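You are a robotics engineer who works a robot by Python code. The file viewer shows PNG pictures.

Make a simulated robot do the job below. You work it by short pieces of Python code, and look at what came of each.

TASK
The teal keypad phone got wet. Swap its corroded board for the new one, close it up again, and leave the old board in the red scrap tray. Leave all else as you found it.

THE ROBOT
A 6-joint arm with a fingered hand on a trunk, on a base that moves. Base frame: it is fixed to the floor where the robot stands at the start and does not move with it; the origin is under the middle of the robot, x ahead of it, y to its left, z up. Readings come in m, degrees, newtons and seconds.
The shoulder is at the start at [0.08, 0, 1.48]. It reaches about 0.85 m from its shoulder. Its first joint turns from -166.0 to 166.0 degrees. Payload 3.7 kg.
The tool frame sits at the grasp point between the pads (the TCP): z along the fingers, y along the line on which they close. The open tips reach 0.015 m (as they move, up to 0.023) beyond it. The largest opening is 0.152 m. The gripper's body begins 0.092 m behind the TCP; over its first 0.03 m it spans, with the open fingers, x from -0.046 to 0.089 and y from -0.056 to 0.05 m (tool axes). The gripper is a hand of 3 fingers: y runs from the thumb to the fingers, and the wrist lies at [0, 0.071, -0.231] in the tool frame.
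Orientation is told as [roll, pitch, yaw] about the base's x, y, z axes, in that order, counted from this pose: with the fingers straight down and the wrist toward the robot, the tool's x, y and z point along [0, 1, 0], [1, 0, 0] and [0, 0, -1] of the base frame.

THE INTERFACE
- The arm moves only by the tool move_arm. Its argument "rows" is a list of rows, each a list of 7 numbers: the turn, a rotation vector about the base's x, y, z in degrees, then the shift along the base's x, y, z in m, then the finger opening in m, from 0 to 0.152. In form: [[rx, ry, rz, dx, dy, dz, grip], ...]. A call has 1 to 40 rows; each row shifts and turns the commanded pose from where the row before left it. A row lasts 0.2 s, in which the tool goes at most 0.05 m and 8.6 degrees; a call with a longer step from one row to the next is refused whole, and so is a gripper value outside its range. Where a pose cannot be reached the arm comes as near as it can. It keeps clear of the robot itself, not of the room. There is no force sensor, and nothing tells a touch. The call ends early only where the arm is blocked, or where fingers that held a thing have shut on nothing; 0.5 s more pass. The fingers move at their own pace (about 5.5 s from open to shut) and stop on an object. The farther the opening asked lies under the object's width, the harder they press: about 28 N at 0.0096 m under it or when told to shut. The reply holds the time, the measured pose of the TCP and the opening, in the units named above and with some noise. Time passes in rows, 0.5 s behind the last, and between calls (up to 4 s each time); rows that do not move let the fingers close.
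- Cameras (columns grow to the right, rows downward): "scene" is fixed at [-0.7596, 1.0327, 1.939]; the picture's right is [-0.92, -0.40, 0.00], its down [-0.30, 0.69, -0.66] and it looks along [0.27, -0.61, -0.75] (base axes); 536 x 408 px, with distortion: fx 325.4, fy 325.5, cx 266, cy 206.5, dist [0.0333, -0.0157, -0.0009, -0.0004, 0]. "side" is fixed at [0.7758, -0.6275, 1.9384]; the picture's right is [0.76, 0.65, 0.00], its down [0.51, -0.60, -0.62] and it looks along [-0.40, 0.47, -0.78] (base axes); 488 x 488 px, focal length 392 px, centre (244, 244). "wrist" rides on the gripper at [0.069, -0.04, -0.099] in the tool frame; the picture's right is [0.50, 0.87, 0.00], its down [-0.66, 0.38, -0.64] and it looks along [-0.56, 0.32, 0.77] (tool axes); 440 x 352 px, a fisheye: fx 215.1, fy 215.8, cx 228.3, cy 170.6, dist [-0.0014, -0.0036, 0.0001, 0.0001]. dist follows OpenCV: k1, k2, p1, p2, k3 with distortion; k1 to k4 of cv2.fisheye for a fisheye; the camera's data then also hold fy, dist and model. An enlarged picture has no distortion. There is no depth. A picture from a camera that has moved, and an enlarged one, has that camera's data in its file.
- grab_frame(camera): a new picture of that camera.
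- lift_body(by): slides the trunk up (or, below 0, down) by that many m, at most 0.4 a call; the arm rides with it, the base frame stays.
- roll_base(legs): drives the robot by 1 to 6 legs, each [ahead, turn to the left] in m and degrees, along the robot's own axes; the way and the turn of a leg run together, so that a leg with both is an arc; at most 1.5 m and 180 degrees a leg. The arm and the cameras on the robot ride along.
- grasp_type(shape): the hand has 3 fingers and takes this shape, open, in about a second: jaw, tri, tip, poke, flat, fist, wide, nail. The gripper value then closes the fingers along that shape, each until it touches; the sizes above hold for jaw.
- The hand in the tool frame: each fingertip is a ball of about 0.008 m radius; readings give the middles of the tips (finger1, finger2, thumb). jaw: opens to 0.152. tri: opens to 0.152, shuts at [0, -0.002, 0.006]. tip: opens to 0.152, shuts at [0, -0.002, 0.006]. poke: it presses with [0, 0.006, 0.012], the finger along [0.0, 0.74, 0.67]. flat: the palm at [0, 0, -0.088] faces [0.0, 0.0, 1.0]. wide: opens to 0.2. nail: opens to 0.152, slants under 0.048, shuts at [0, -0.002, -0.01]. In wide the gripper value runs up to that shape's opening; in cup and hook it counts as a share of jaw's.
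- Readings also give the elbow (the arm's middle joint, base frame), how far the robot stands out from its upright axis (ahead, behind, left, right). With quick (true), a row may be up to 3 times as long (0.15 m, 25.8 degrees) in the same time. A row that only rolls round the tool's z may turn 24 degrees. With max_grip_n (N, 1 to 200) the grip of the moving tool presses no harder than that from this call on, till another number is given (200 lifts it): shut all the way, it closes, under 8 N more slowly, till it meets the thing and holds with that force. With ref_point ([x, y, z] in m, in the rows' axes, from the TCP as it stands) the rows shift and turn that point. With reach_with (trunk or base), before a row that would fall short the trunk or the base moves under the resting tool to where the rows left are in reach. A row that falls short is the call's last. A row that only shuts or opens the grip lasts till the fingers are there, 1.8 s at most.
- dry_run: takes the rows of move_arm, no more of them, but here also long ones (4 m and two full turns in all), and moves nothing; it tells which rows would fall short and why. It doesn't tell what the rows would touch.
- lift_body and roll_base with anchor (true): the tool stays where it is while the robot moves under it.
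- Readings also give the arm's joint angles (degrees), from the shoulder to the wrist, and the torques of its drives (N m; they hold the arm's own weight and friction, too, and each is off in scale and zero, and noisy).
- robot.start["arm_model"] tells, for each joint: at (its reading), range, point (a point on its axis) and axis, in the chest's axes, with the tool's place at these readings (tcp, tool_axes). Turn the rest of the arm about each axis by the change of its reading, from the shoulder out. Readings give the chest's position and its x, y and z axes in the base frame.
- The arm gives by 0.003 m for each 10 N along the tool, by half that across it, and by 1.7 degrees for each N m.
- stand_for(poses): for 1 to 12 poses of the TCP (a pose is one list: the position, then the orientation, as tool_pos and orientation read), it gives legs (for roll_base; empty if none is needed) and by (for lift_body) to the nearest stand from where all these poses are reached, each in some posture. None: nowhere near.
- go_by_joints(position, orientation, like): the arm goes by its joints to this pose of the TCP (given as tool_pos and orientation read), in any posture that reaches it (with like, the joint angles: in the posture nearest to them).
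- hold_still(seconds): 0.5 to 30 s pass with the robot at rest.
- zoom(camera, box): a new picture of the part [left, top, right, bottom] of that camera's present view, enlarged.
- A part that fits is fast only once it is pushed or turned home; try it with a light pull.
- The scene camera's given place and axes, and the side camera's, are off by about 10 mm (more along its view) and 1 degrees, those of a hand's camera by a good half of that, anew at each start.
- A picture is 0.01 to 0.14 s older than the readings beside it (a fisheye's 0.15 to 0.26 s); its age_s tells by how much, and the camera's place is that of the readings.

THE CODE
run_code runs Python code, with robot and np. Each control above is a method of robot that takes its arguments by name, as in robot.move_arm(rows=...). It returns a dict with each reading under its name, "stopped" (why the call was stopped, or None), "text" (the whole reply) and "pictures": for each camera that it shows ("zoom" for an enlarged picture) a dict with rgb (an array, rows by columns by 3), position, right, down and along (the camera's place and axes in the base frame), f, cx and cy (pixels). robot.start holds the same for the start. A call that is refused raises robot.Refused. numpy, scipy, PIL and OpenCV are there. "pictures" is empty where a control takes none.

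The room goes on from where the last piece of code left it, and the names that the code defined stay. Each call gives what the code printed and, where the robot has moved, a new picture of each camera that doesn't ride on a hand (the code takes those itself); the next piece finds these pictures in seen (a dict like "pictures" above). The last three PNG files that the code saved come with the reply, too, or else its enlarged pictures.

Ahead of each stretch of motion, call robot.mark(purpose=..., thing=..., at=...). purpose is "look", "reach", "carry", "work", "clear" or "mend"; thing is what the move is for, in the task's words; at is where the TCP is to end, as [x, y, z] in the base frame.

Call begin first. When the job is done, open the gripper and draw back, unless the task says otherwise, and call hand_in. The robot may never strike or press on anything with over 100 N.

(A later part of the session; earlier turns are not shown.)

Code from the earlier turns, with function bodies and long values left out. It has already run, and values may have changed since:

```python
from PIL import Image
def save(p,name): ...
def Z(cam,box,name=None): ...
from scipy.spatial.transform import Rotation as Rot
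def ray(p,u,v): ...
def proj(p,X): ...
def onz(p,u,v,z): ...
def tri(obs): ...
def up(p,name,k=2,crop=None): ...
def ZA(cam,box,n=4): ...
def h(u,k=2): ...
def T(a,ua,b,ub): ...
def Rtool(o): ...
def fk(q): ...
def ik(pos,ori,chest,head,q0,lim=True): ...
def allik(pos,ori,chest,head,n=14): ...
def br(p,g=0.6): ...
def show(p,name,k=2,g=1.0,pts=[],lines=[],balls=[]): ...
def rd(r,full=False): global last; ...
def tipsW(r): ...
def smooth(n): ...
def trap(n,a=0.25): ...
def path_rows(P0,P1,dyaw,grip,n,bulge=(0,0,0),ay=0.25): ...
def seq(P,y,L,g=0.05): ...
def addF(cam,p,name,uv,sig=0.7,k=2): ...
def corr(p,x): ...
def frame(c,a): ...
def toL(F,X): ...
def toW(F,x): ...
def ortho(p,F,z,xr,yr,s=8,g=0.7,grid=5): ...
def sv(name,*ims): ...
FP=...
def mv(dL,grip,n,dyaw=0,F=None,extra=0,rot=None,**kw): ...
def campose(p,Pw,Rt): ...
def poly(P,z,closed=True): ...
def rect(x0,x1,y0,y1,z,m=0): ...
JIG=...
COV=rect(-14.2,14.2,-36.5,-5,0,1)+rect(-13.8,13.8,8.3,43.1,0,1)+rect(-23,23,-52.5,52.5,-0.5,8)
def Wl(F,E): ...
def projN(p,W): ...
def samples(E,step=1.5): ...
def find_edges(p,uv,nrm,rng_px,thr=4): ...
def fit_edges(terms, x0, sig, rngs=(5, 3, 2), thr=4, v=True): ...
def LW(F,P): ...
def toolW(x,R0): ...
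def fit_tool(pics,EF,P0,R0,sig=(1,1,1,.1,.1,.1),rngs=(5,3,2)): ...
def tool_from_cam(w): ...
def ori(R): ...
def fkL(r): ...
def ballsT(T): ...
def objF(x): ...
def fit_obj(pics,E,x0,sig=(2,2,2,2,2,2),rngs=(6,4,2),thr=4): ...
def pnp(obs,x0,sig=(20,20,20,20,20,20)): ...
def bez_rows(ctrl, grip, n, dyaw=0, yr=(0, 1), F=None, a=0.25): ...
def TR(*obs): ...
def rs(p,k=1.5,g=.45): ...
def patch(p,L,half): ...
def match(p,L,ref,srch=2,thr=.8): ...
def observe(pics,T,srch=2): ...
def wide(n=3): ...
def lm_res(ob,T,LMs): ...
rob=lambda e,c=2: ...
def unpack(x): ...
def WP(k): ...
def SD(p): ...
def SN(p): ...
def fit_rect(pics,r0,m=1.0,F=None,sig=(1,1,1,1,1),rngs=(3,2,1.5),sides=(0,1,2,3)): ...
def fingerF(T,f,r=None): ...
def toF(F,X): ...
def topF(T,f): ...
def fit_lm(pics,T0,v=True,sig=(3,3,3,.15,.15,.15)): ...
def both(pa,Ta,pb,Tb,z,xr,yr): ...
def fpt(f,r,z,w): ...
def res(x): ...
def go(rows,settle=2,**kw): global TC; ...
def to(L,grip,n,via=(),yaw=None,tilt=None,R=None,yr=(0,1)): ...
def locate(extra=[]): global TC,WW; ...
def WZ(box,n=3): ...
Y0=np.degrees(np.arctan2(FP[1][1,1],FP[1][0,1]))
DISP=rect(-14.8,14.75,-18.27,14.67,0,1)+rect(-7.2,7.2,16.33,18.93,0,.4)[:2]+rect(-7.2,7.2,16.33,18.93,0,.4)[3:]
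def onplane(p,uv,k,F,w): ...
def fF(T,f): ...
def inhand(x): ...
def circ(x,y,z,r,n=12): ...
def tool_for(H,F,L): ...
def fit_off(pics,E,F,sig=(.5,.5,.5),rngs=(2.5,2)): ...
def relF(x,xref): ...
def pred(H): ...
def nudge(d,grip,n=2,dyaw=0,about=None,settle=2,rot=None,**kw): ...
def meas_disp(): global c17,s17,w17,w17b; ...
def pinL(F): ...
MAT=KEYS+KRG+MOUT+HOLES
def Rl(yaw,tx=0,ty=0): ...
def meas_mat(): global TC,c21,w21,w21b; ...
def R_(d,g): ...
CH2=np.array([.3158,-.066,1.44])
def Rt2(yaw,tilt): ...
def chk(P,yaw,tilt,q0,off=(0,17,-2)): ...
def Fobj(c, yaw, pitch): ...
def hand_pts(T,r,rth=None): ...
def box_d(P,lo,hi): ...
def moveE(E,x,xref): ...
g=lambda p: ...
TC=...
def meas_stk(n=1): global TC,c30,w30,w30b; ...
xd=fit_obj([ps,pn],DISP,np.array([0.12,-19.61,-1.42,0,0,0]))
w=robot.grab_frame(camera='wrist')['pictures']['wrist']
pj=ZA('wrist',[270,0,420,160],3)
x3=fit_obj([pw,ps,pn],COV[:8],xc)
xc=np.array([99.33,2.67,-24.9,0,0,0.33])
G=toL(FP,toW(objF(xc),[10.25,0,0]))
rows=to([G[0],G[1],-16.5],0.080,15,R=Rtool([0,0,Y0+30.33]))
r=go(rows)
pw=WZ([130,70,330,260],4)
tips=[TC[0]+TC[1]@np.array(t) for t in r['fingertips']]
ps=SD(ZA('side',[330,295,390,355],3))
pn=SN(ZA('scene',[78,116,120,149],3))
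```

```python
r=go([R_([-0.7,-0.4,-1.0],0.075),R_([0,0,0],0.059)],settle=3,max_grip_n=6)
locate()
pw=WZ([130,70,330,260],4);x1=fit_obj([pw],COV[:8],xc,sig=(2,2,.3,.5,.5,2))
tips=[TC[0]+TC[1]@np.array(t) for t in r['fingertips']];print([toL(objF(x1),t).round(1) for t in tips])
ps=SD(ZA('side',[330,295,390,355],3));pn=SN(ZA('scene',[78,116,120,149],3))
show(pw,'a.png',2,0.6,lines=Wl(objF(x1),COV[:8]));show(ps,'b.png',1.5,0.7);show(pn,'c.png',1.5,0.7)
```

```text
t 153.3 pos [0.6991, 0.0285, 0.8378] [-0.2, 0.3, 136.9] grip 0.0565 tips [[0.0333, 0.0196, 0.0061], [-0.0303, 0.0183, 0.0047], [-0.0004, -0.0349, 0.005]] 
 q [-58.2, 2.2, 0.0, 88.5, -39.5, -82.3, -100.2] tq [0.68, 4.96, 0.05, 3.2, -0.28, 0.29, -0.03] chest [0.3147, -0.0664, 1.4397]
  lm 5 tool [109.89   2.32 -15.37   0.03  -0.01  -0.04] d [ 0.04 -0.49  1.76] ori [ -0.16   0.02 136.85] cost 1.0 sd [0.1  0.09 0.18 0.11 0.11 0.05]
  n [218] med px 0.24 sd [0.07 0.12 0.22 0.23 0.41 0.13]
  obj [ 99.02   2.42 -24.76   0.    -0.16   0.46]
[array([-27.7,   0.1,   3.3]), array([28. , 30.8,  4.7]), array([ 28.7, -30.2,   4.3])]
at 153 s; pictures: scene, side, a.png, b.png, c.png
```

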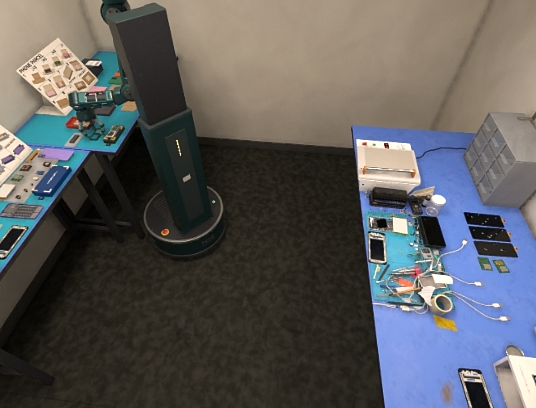

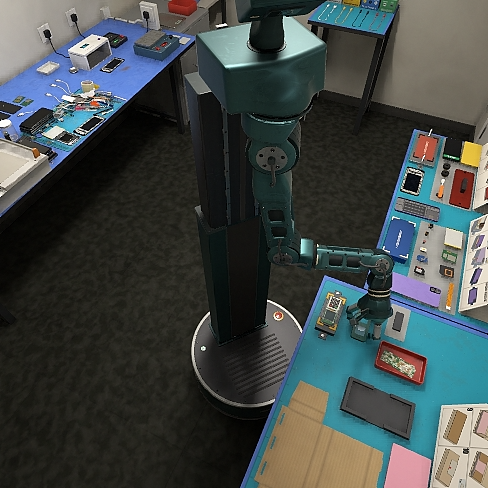

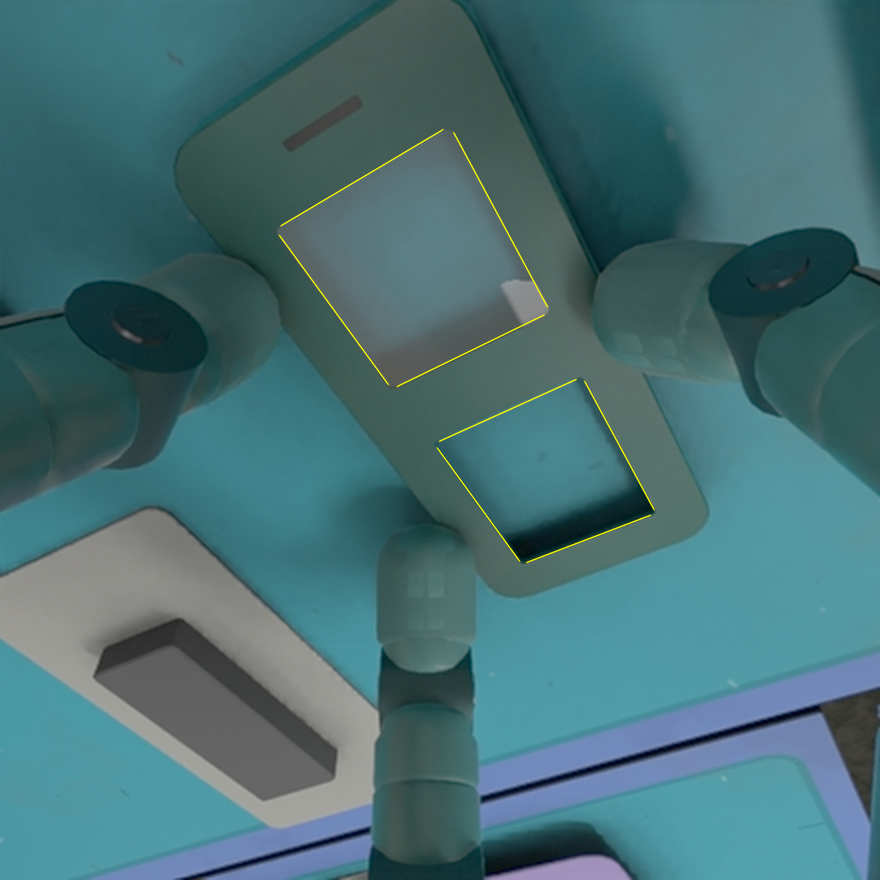

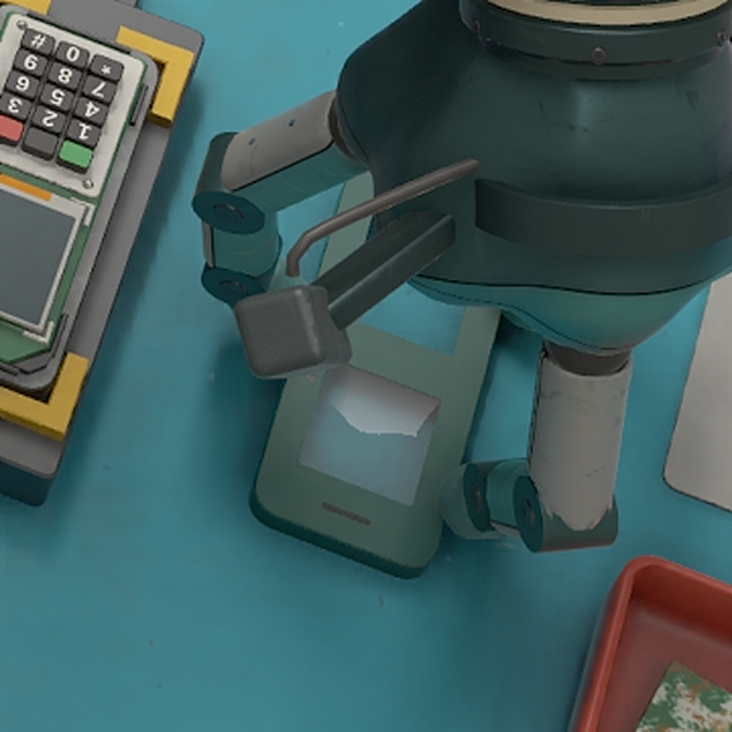

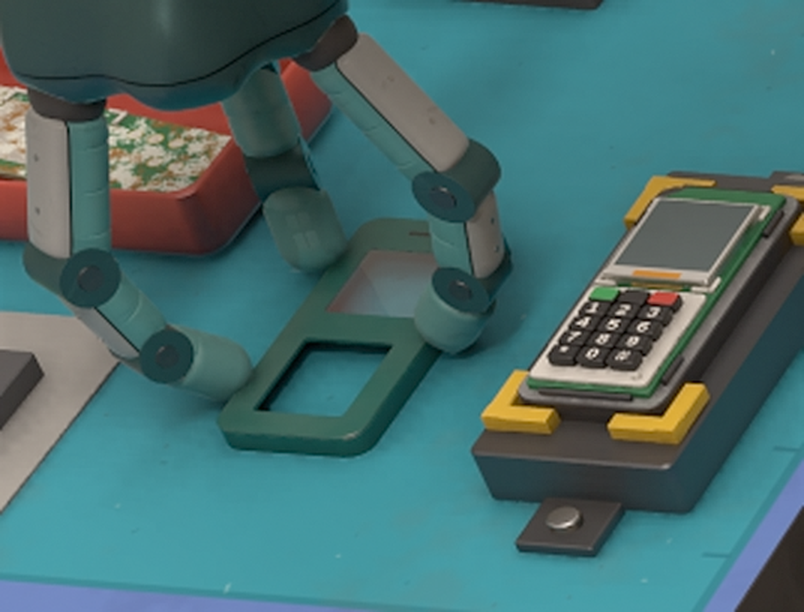

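```python
H0=inhand(x1);tips0=r['fingertips']
robot.mark(purpose='carry',thing="the teal phone's front cover",at=[float(v) for v in toW(FP,[11,0,9.4])])
r=go([R_([0,0,2],0.059),R_([0,0,3],0.059),R_([0,0,2],0.059)],settle=2)
TC=(TC[0]-np.array([0,0,.0017]),TC[1])
locate()
pw=WZ([130,70,330,260],4);print(pred(H0))
x2=fit_obj([pw],COV[:8],pred(H0),sig=(2,2,2,2,2,2),rngs=(12,6,4,2))
ps=SD(ZA('side',[330,295,390,355],3));pn=SN(ZA('scene',[78,116,120,149],3))
show(pw,'a.png',2,0.6,lines=Wl(objF(pred(H0)),COV[:8]));show(ps,'b.png',1.5,0.7);show(pn,'c.png',1.5,0.7)
```

```text
t 154.4 pos [0.6969, 0.0281, 0.8439] [-0.1, 0.2, 137.0] grip 0.0604 tips [[0.0333, 0.0196, 0.0061], [-0.0328, 0.0188, 0.006], [0.0001, -0.037, 0.0062]] 
 q [-58.4, 1.9, 0.0, 90.1, -39.4, -83.4, -100.9] tq [0.42, 6.3, 0.55, 4.1, -0.52, 0.17, -0.08] chest [0.3153, -0.0662, 1.4397]
  lm 6 tool [108.8    3.11  -9.76  -0.01  -0.05   0.04] d [-1.09  0.79  0.31] ori [ -0.2    0.05 136.89] cost 0.5 sd [0.08 0.08 0.18 0.1  0.06 0.04]
[ 97.9389   3.2044 -19.1631  -0.0041  -0.2155   0.496 ]
  n [220] med px 0.25 sd [0.11 0.2  0.42 0.35 0.73 0.14]
  obj [ 99.34   3.05 -24.05  -0.51  -0.03   0.61]
at 154 s; pictures: scene, side, a.png, b.png, c.png
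```

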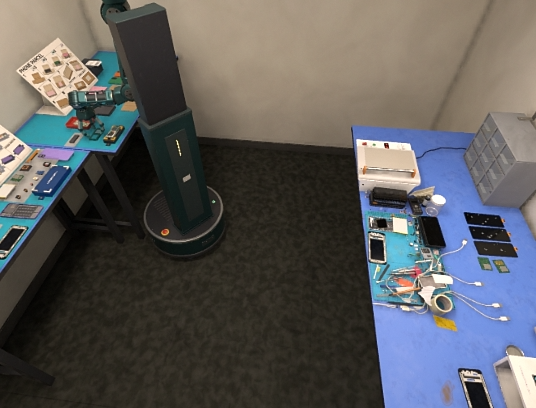

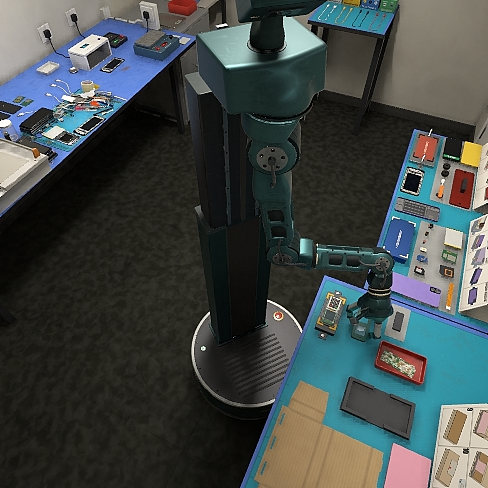

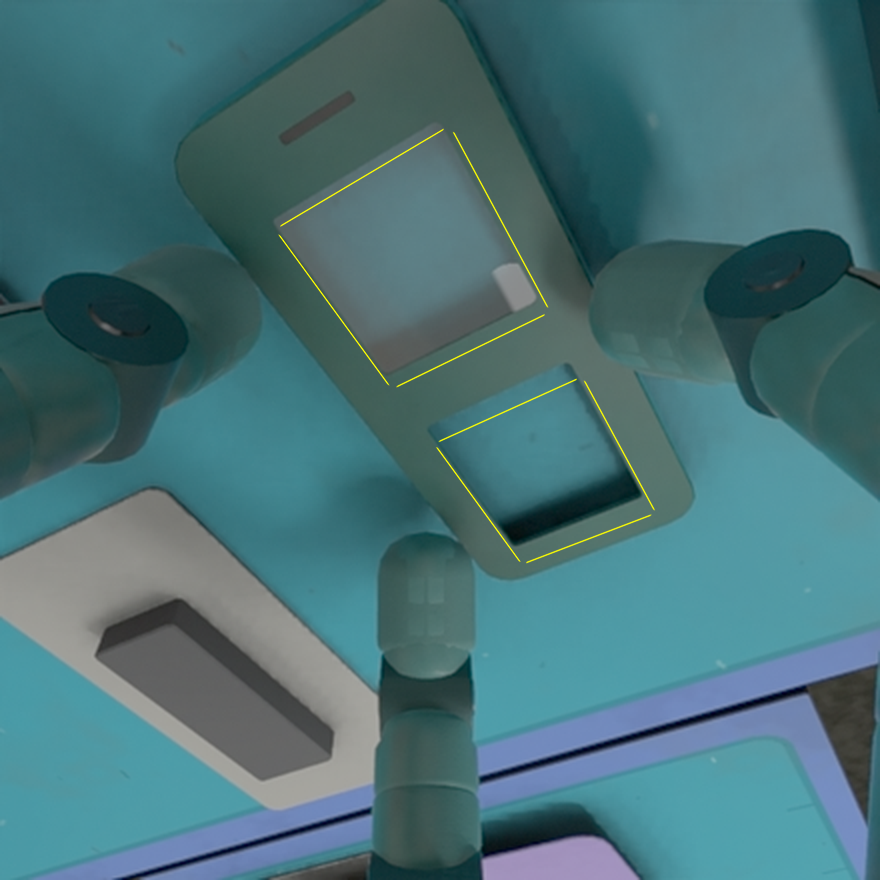

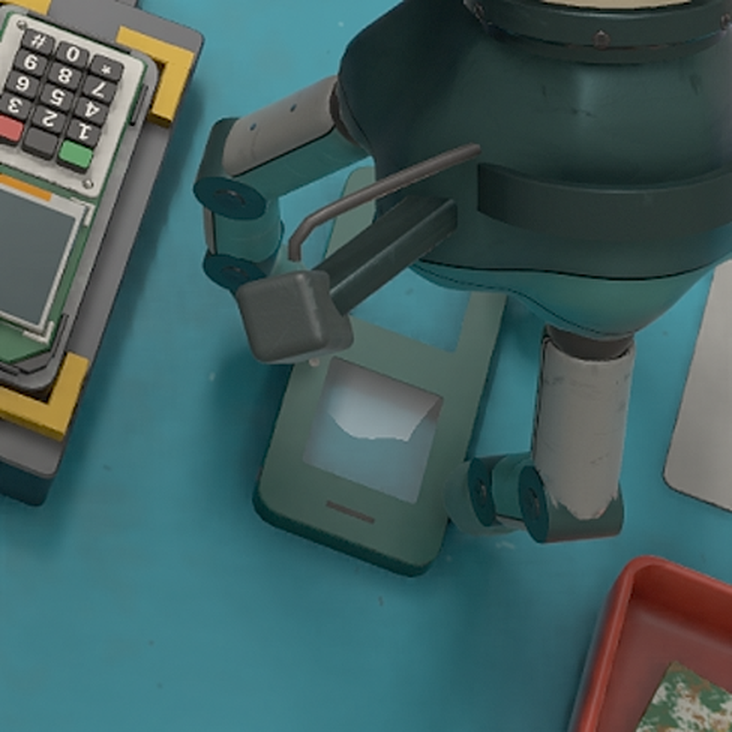

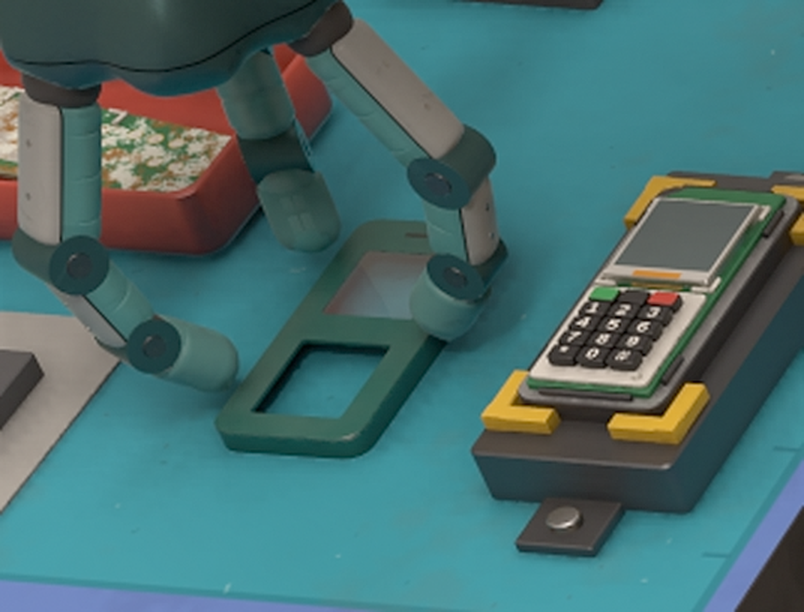

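```python
pw=WZ([130,70,330,260],4);ps=SD(ZA('side',[335,300,385,350],4));pn=SN(ZA('scene',[80,120,118,149],4))
xc=fit_obj([pw],COV[:8],np.array([99.6,3.2,-24.9,0,0,0.6]),sig=(2,2,.05,.1,.1,2))
Rg=Rl(Y0+xc[5],-10.5)
pin=toW(objF(xc),[0,-4,0]);off=Rg@np.array([0,.0175,.006])
G=toL(FP,pin-off);G[2]=-14.3;print(G,FP[1].T@off*1000)
c=toL(FP,TC[0])
rows=to(G,0.064,10,via=[[c[0],c[1],-2],[G[0],G[1],0]],R=Rg,yr=(0.12,0.72))
P,R=TC;q=last['joint angles']
for w in rows:
    P=P+np.array(w[3:6]);R=Rot.from_rotvec(np.radians(w[:3])).as_matrix()@R
    q,e=ik(P,ori(R),CH2,-23.85,q);r_=(w[6]+.016)/2
    tips=[toL(objF(xc),P+R@np.array([r_*np.cos(a),r_*np.sin(a),0.006])).round(1) for a in np.radians([30,150,270])]
    print(toL(FP,P).round(1),ori(R).round(1),round(np.linalg.norm(w[:3]),1),q[5].round(1),round(e,2),tips)
print(robot.dry_run(rows=rows)['text'])
```

```text
n [219] med px 0.26 sd [0.06 0.07 0.05 0.09 0.1  0.13]
  obj [ 99.53   3.37 -24.89   0.02  -0.01   0.74]
[ 99.8115 -16.7442 -14.3   ] [-0.2273 16.1121 -9.0884]
[108.8   3.1  -9. ] [ -0.2   0.1 136.9] 0.0 -83.4 0.0 [array([-30.7,  -0.2,   9.8]), array([29.4, 34.2, 10. ]), array([ 29.1, -35.1,  10. ])]
[108.6   2.6  -6.6] [ -0.2   0.1 136.9] 0.0 -83.8 0.0 [array([-30.9,  -0.7,  12.1]), array([29.2, 33.7, 12.3]), array([ 28.9, -35.6,  12.3])]
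[107.4   0.   -3.2] [  0.3   2.1 131.1] 6.1 -88.5 0.0 [array([-31.9,   0.5,  15.1]), array([31.4, 28.7, 14.8]), array([ 24.2, -40.2,  17.1])]
[105.3  -4.6  -1.3] [  0.6   4.3 124.6] 6.9 -93.3 0.0 [array([-33.3,   0.1,  16.4]), array([32.8, 20.9, 15.7]), array([ 17.7, -46.6,  20.6])]
[102.9 -10.   -1.1] [  0.7   6.7 118.1] 6.9 -97.8 0.0 [array([-34.6,  -1.1,  15.9]), array([33.5, 12. , 15.1]), array([ 10.8, -53.1,  22.5])]
[101.  -14.   -3.5] [  0.4   9.  111.5] 6.9 -101.8 0.0 [array([-34.8,  -1.3,  12.6]), array([34.3,  4. , 12. ]), array([  4.4, -57.7,  21.7])]
[100.2 -15.9  -7.2] [  0.1  10.5 107.1] 4.6 -104.2 0.0 [array([-34.2,  -0.7,   8.2]), array([35. , -0.7,  8. ]), array([  0.4, -59.7,  19.1])]
[ 99.9 -16.6 -11.1] [  0.1  10.5 107.1] 0.0 -103.5 0.0 [array([-34.6,  -1.4,   4.3]), array([34.7, -1.4,  4.1]), array([  0.1, -60.4,  15.2])]
[ 99.8 -16.7 -13.5] [  0.1  10.5 107.1] 0.0 -103.2 0.0 [array([-34.6,  -1.5,   1.9]), array([34.6, -1.5,  1.7]), array([  0. , -60.5,  12.8])]
[ 99.8 -16.7 -14.3] [  0.1  10.5 107.1] 0.0 -103.0 0.0 [array([-34.6,  -1.5,   1.1]), array([34.6, -1.5,  1. ]), array([  0. , -60.5,  12. ])]
every row is in reach
fingertips at the last pose, as now bent (base frame): [[0.658, 0.013, 0.83], [0.721, 0.033, 0.829], [0.706, -0.03, 0.84]]
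at 154 s; pictures: scene, side, 1083_zoom.png, 1084_zoom.png, 1085_zoom.png
```

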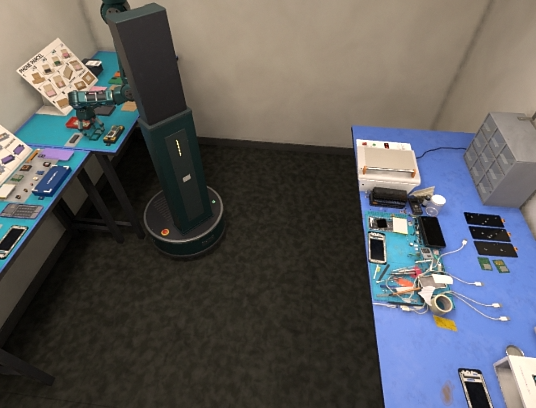

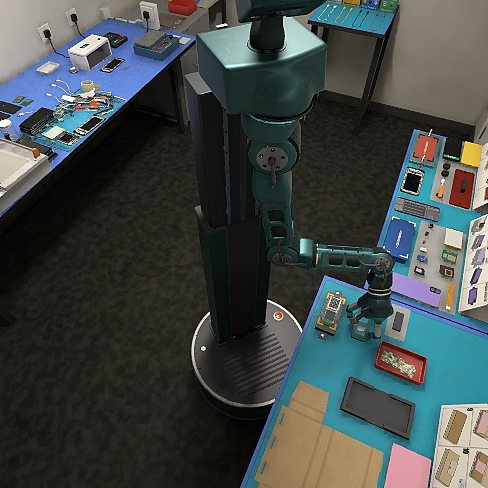

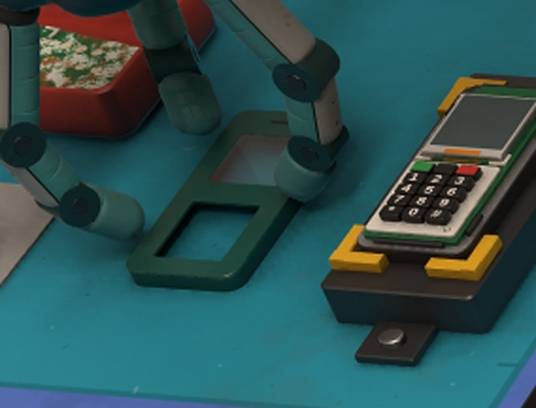

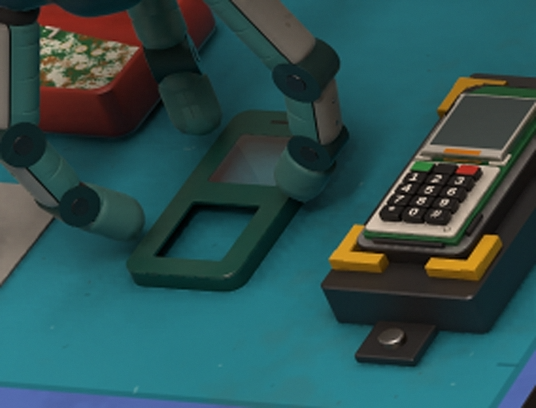

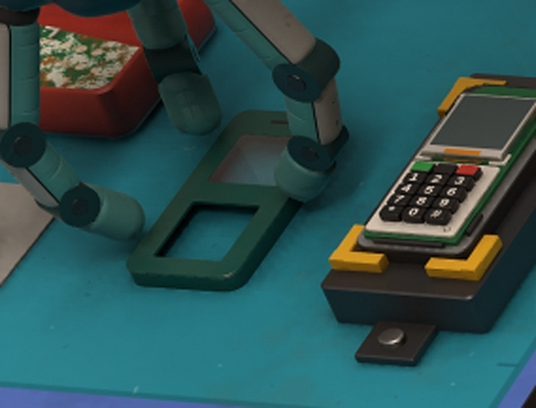

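```python
robot.mark(purpose='mend',thing="the teal phone's front cover",at=[float(v) for v in toW(FP,G)])
r=go(rows)
locate()
pw=WZ([130,70,350,260],4);x1=fit_obj([pw],COV[:8],xc,sig=(2,2,.1,.3,.3,2))
tips=[TC[0]+TC[1]@np.array(t) for t in r['fingertips']];print([toL(objF(xc),t).round(1) for t in tips])
ps=SD(ZA('side',[330,295,390,355],3));pn=SN(ZA('scene',[78,116,120,149],3))
show(pw,'a.png',2,0.6,lines=Wl(objF(xc),COV[:8]),balls=tips);show(ps,'b.png',1.5,0.7,balls=tips);show(pn,'c.png',1.5,0.7,balls=tips)
```

```text
t 157.0 pos [0.6944, 0.0062, 0.8395] [0.3, 10.6, 107.2] grip 0.0651 tips [[0.0356, 0.0203, 0.0057], [-0.0338, 0.0197, 0.0054], [0.0, -0.0408, 0.0061]] 
 q [-61.7, 9.0, 0.0, 76.6, -47.8, -103.2, -73.4] tq [0.35, 7.4, 0.16, 3.57, -0.6, -0.07, -0.12] chest [0.3152, -0.0663, 1.4397]
  lm 10 tool [100.08 -17.27 -13.61   0.09   0.07  -0.21] d [ 0.27 -0.52  0.69] ori [  0.21  10.41 106.92] cost 2.6 sd [0.06 0.06 0.09 0.07 0.11 0.03]
  n [224] med px 0.23 sd [0.08 0.08 0.09 0.21 0.25 0.17]
  obj [ 99.37   3.24 -24.87   0.14  -0.14   0.77]
[array([-35.3,  -1.6,   2.1]), array([34.1, -2.4,  2.3]), array([  0.1, -61.9,  12.7])]
at 157 s; pictures: scene, side, a.png, b.png, c.png
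```

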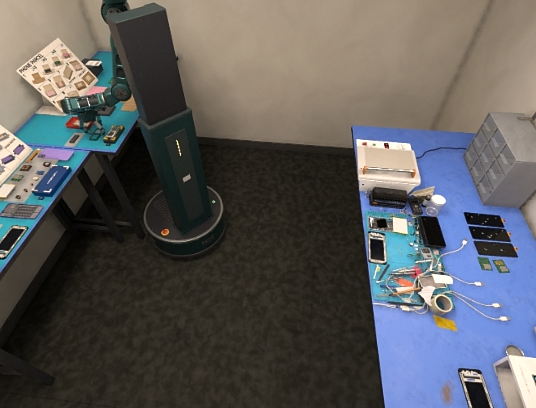

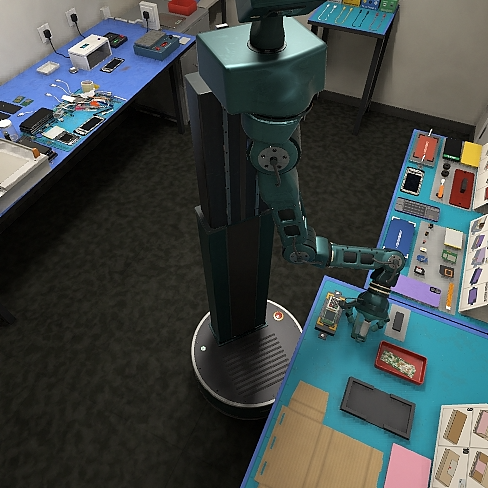

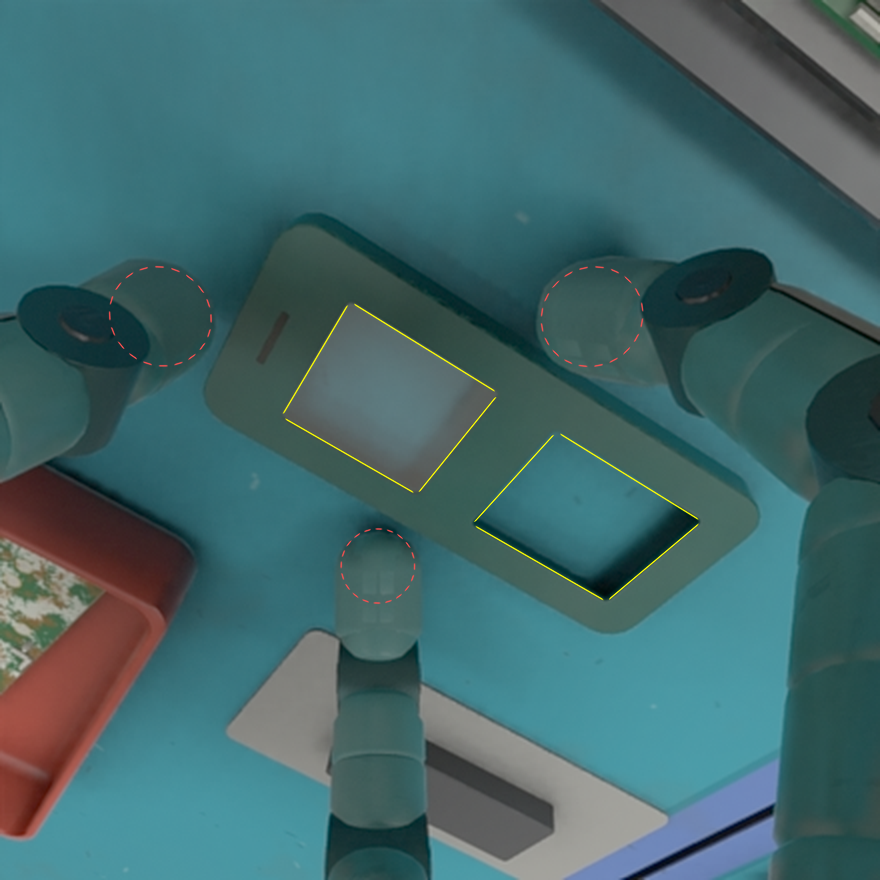

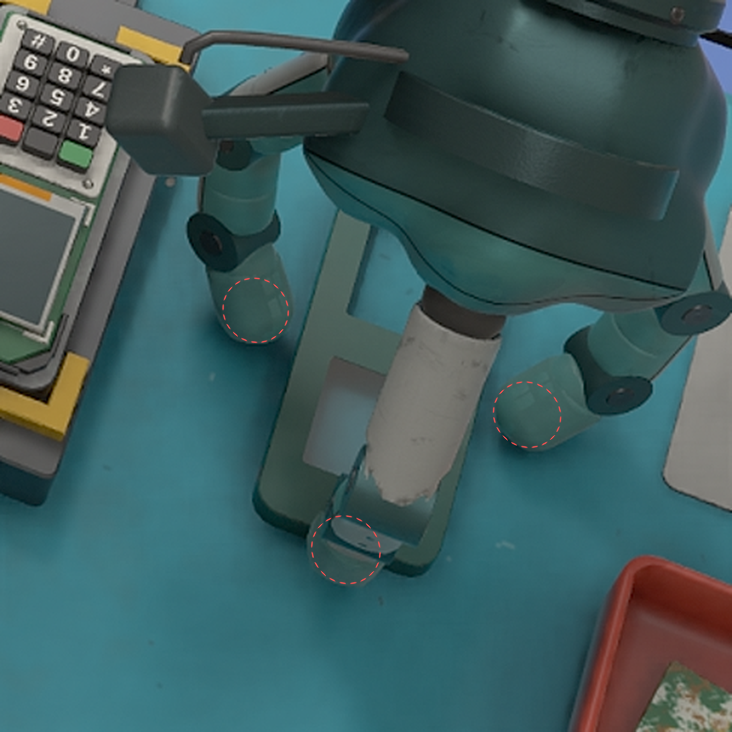

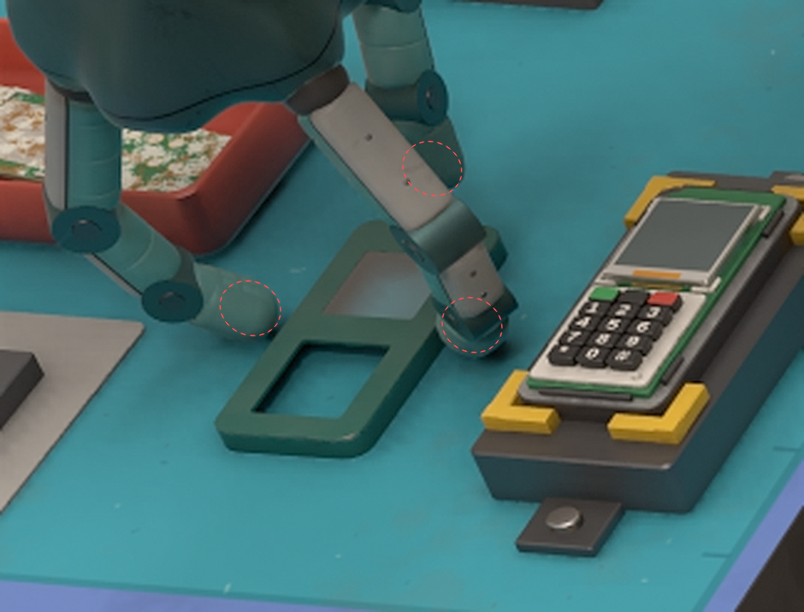

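```python
r=go([R_([0,0.3,-1.6],0.064),R_([0,0,0],0.046)],settle=3,max_grip_n=5)
Tc_=TC
locate()
pw=WZ([130,70,350,260],4);x1=fit_obj([pw],COV[:8],xc,sig=(2,2,.5,1,1,2),rngs=(10,6,4,2))
tips=[TC[0]+TC[1]@np.array(t) for t in r['fingertips']];print([toL(objF(x1),t).round(1) for t in tips])
ps=SD(ZA('side',[330,295,390,355],3));pn=SN(ZA('scene',[78,116,120,149],3))
show(pw,'a.png',2,0.6,lines=Wl(objF(x1),COV[:8]),balls=tips);show(ps,'b.png',1.5,0.7);show(pn,'c.png',1.5,0.7)
```

```text
t 159.7 pos [0.6941, 0.007, 0.8397] [0.6, 10.3, 107.2] grip 0.047 tips [[0.0292, 0.0167, 0.0064], [-0.0288, 0.0166, 0.0068], [-0.0007, -0.0314, 0.0061]] 
 q [-61.7, 9.2, 0.0, 76.5, -47.5, -103.3, -73.5] tq [0.67, 6.54, 0.3, 2.68, -0.45, 0.42, 0.11] chest [0.3146, -0.0662, 1.4395]
  lm 10 tool [ 99.91 -16.36 -13.69   0.14   0.08  -0.03] d [-0.18  0.61  1.52] ori [  0.3   10.26 106.91] cost 2.5 sd [0.06 0.06 0.09 0.07 0.11 0.03]
  n [224] med px 0.08 sd [0.17 0.09 0.3  0.38 0.45 0.23]
  obj [ 98.56   1.79 -24.86   0.16  -0.37   0.44]
[array([-28. ,  -2.9,   2.2]), array([29.9, -3. ,  1.2]), array([  2. , -50.1,  10.9])]
at 160 s; pictures: scene, side, a.png, b.png, c.png
```

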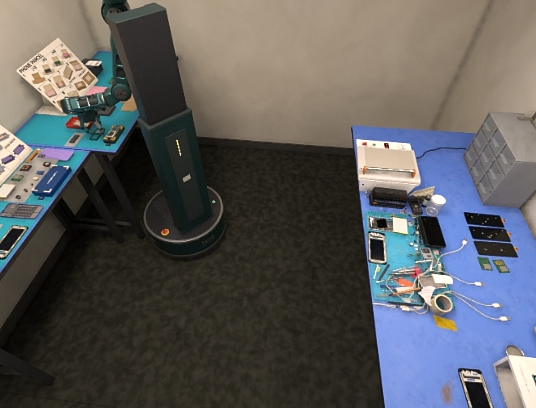

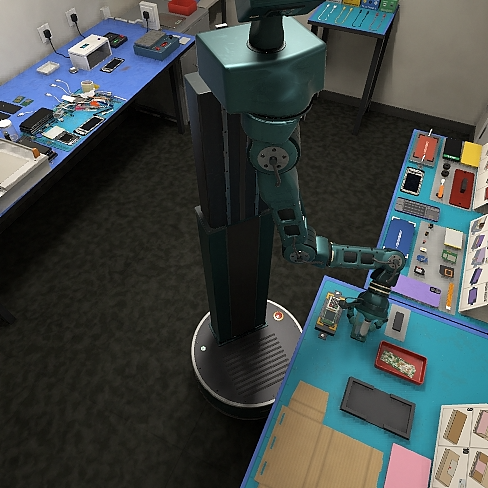

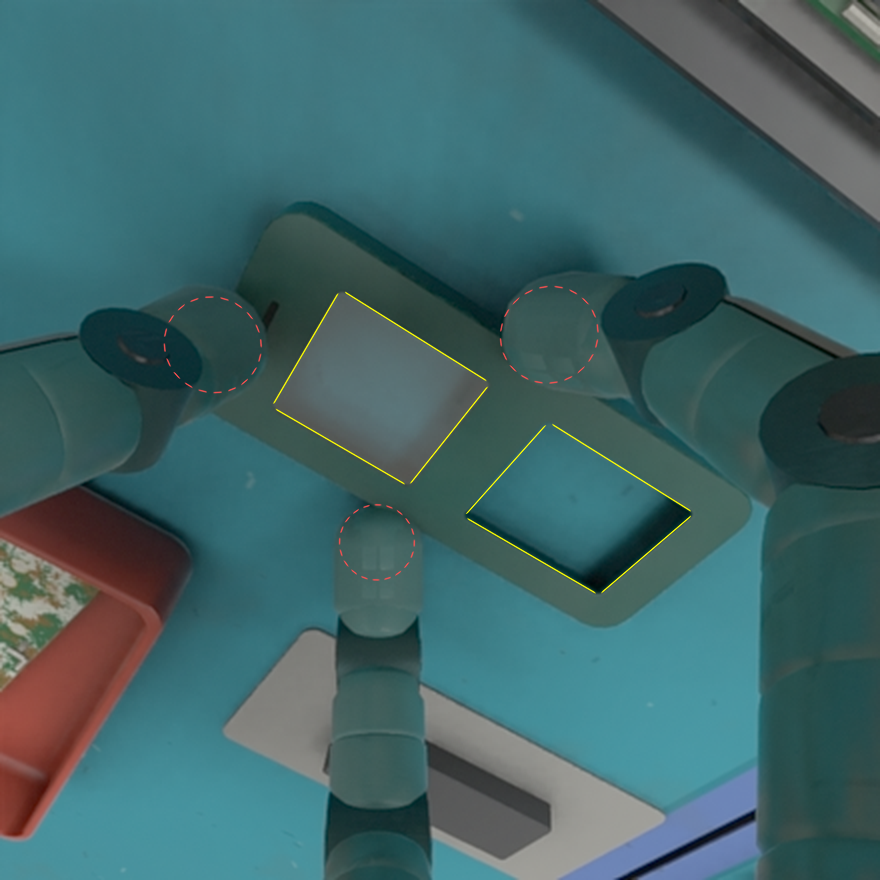

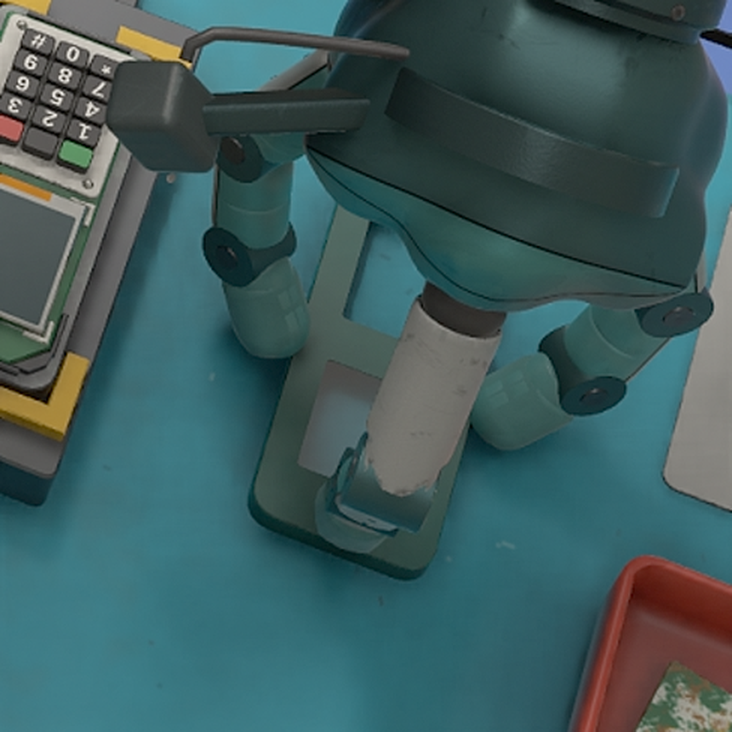

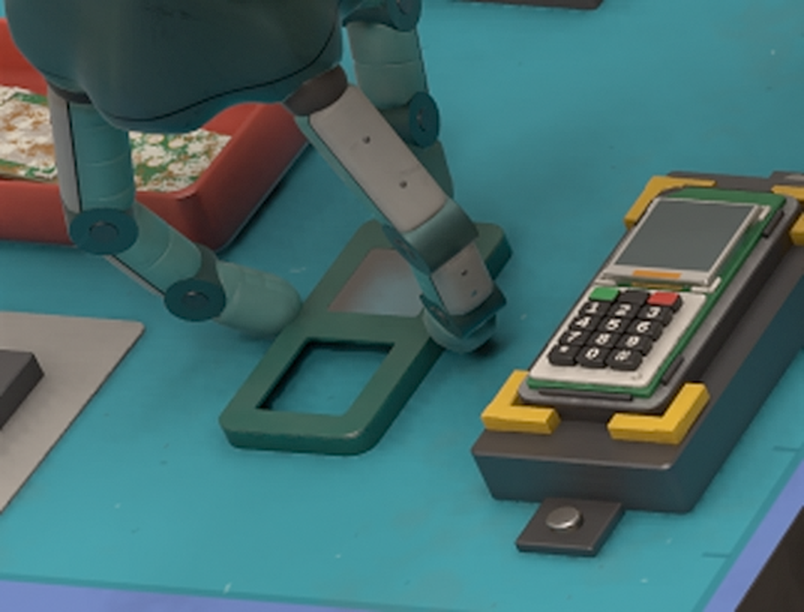

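```python
H0=inhand(x1)
robot.mark(purpose='carry',thing="the teal phone's front cover",at=[float(v) for v in toW(FP,[1.5,-18,11.2])])
TC=(TC[0]-np.array([0,0,.0015]),TC[1])
r=go([R_([0,0,2],0.046),R_([0,0,4],0.046),R_([0,0,3],0.046)],settle=2)
locate()
pw=WZ([130,70,350,260],4);print(pred(H0))
x2=fit_obj([pw],COV[:8],pred(H0),sig=(2,2,2,2,2,2),rngs=(12,6,4,2))
ps=SD(ZA('side',[330,295,390,355],3));pn=SN(ZA('scene',[78,116,120,149],3))
show(pw,'a.png',2,0.6,lines=Wl(objF(pred(H0)),COV[:8]));show(ps,'b.png',1.5,0.7);show(pn,'c.png',1.5,0.7)
```

```text
t 161.2 pos [0.695, 0.0061, 0.8468] [0.4, 10.7, 107.1] grip 0.0464 tips [[0.0267, 0.0153, 0.006], [-0.0276, 0.0168, 0.0061], [-0.0007, -0.0314, 0.0061]] 
 q [-61.8, 8.8, 0.0, 78.3, -48.1, -104.3, -74.5] tq [0.72, 7.82, 0.14, 3.54, -0.6, -0.14, -0.1] chest [0.3147, -0.0662, 1.4401]
  lm 14 tool [100.34 -16.89  -7.24  -0.16   0.     0.04] d [ 0.43 -0.53 -1.05] ori [  0.3   10.42 106.96] cost 2.4 sd [0.04 0.05 0.07 0.04 0.05 0.02]
[ 98.9798   1.2279 -18.4598  -0.0044  -0.3633   0.4891]
  n [224] med px 0.2 sd [0.22 0.1  0.41 0.48 0.5  0.28]
  obj [100.21   0.74 -21.65   0.67   1.18   0.59]
at 161 s; pictures: scene, side, a.png, b.png, c.png
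```

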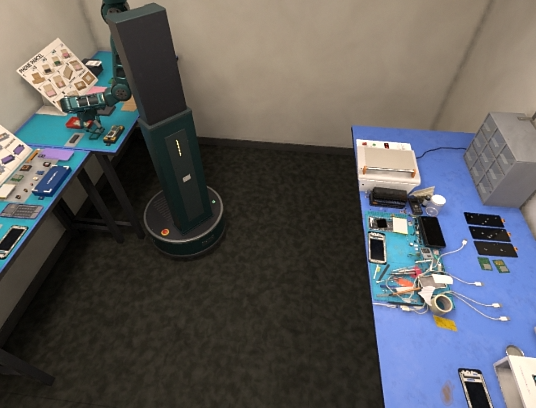

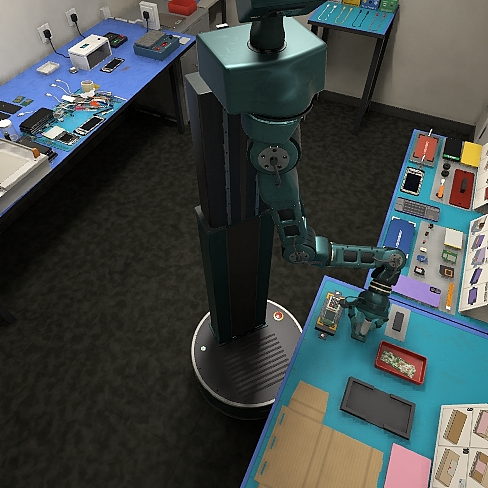

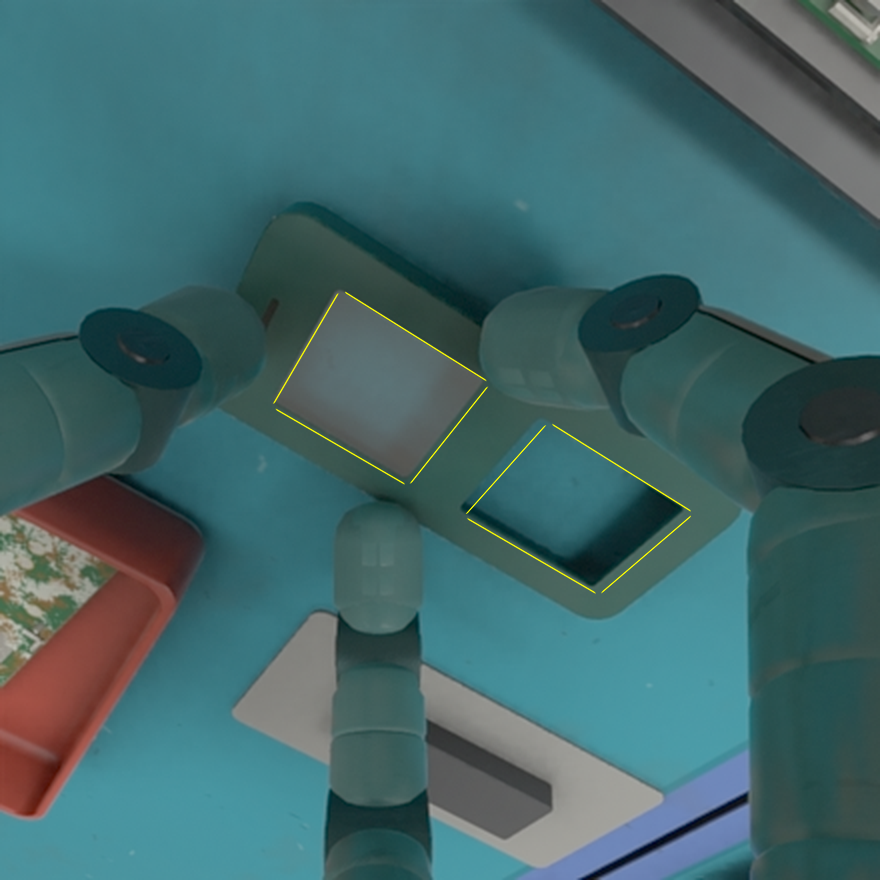

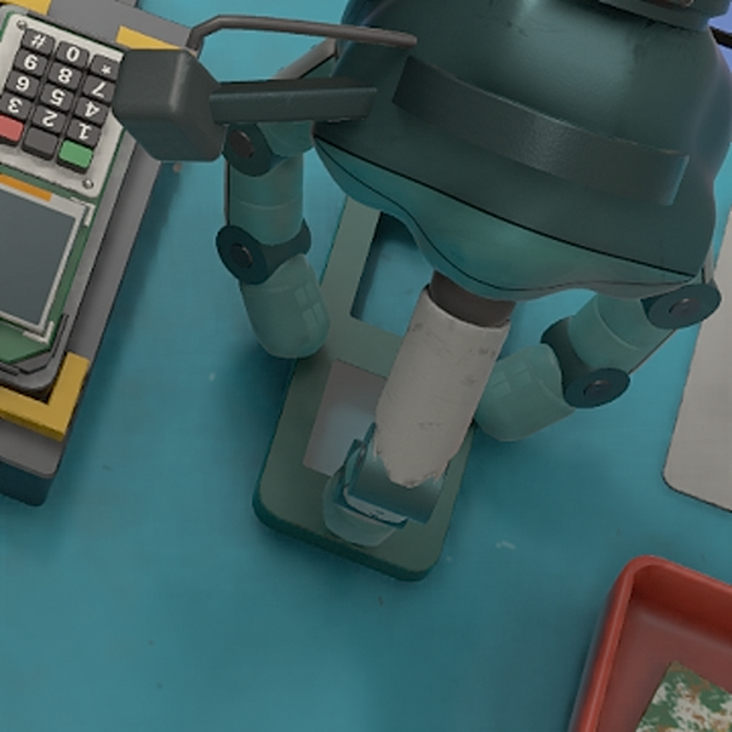

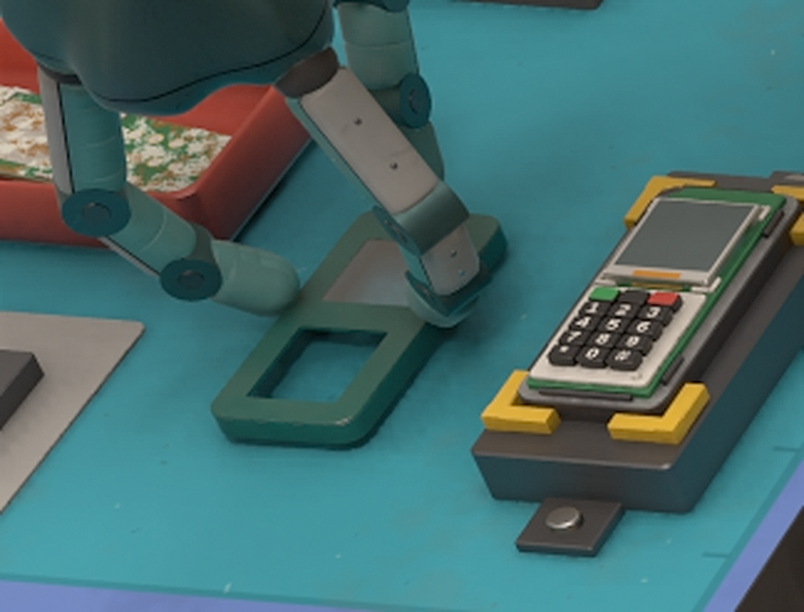

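```python
pw=WZ([130,70,350,260],4)
ps=SD(ZA('side',[330,295,390,355],3));pn=SN(ZA('scene',[78,116,120,149],3))
x3=fit_obj([pw],COV[:8],x2,sig=(2,2,2,2,2,2),rngs=(12,6,4,2))
x4=fit_obj([pw,pn],COV[:8],x3,sig=(2,2,2,2,2,2))
tips=[TC[0]+TC[1]@np.array(t) for t in r['fingertips']];print([toL(objF(x4),t).round(1) for t in tips])
show(pw,'a.png',2,0.6,lines=Wl(objF(x2),COV[:8]));show(SN(ZA('scene',[86,124,108,141],4)),'b.png',1.5,0.7);show(WZ([200,160,260,205],4),'c.png',1.5,0.6)
```

```text
n [224] med px 0.24 sd [0.22 0.1  0.41 0.49 0.51 0.28]
  obj [100.36   0.76 -21.91   0.95   1.05   0.72]
  n [224, 196] med px 0.26 sd [0.09 0.07 0.1  0.19 0.31 0.17]
  obj [100.45   0.75 -22.12   1.24   0.61   0.75]
[array([-27.1,  -3.4,   6.1]), array([27.2, -2.2,  6. ]), array([  0.1, -49.3,  15.6])]
at 161 s; pictures: a.png, b.png, c.png
```

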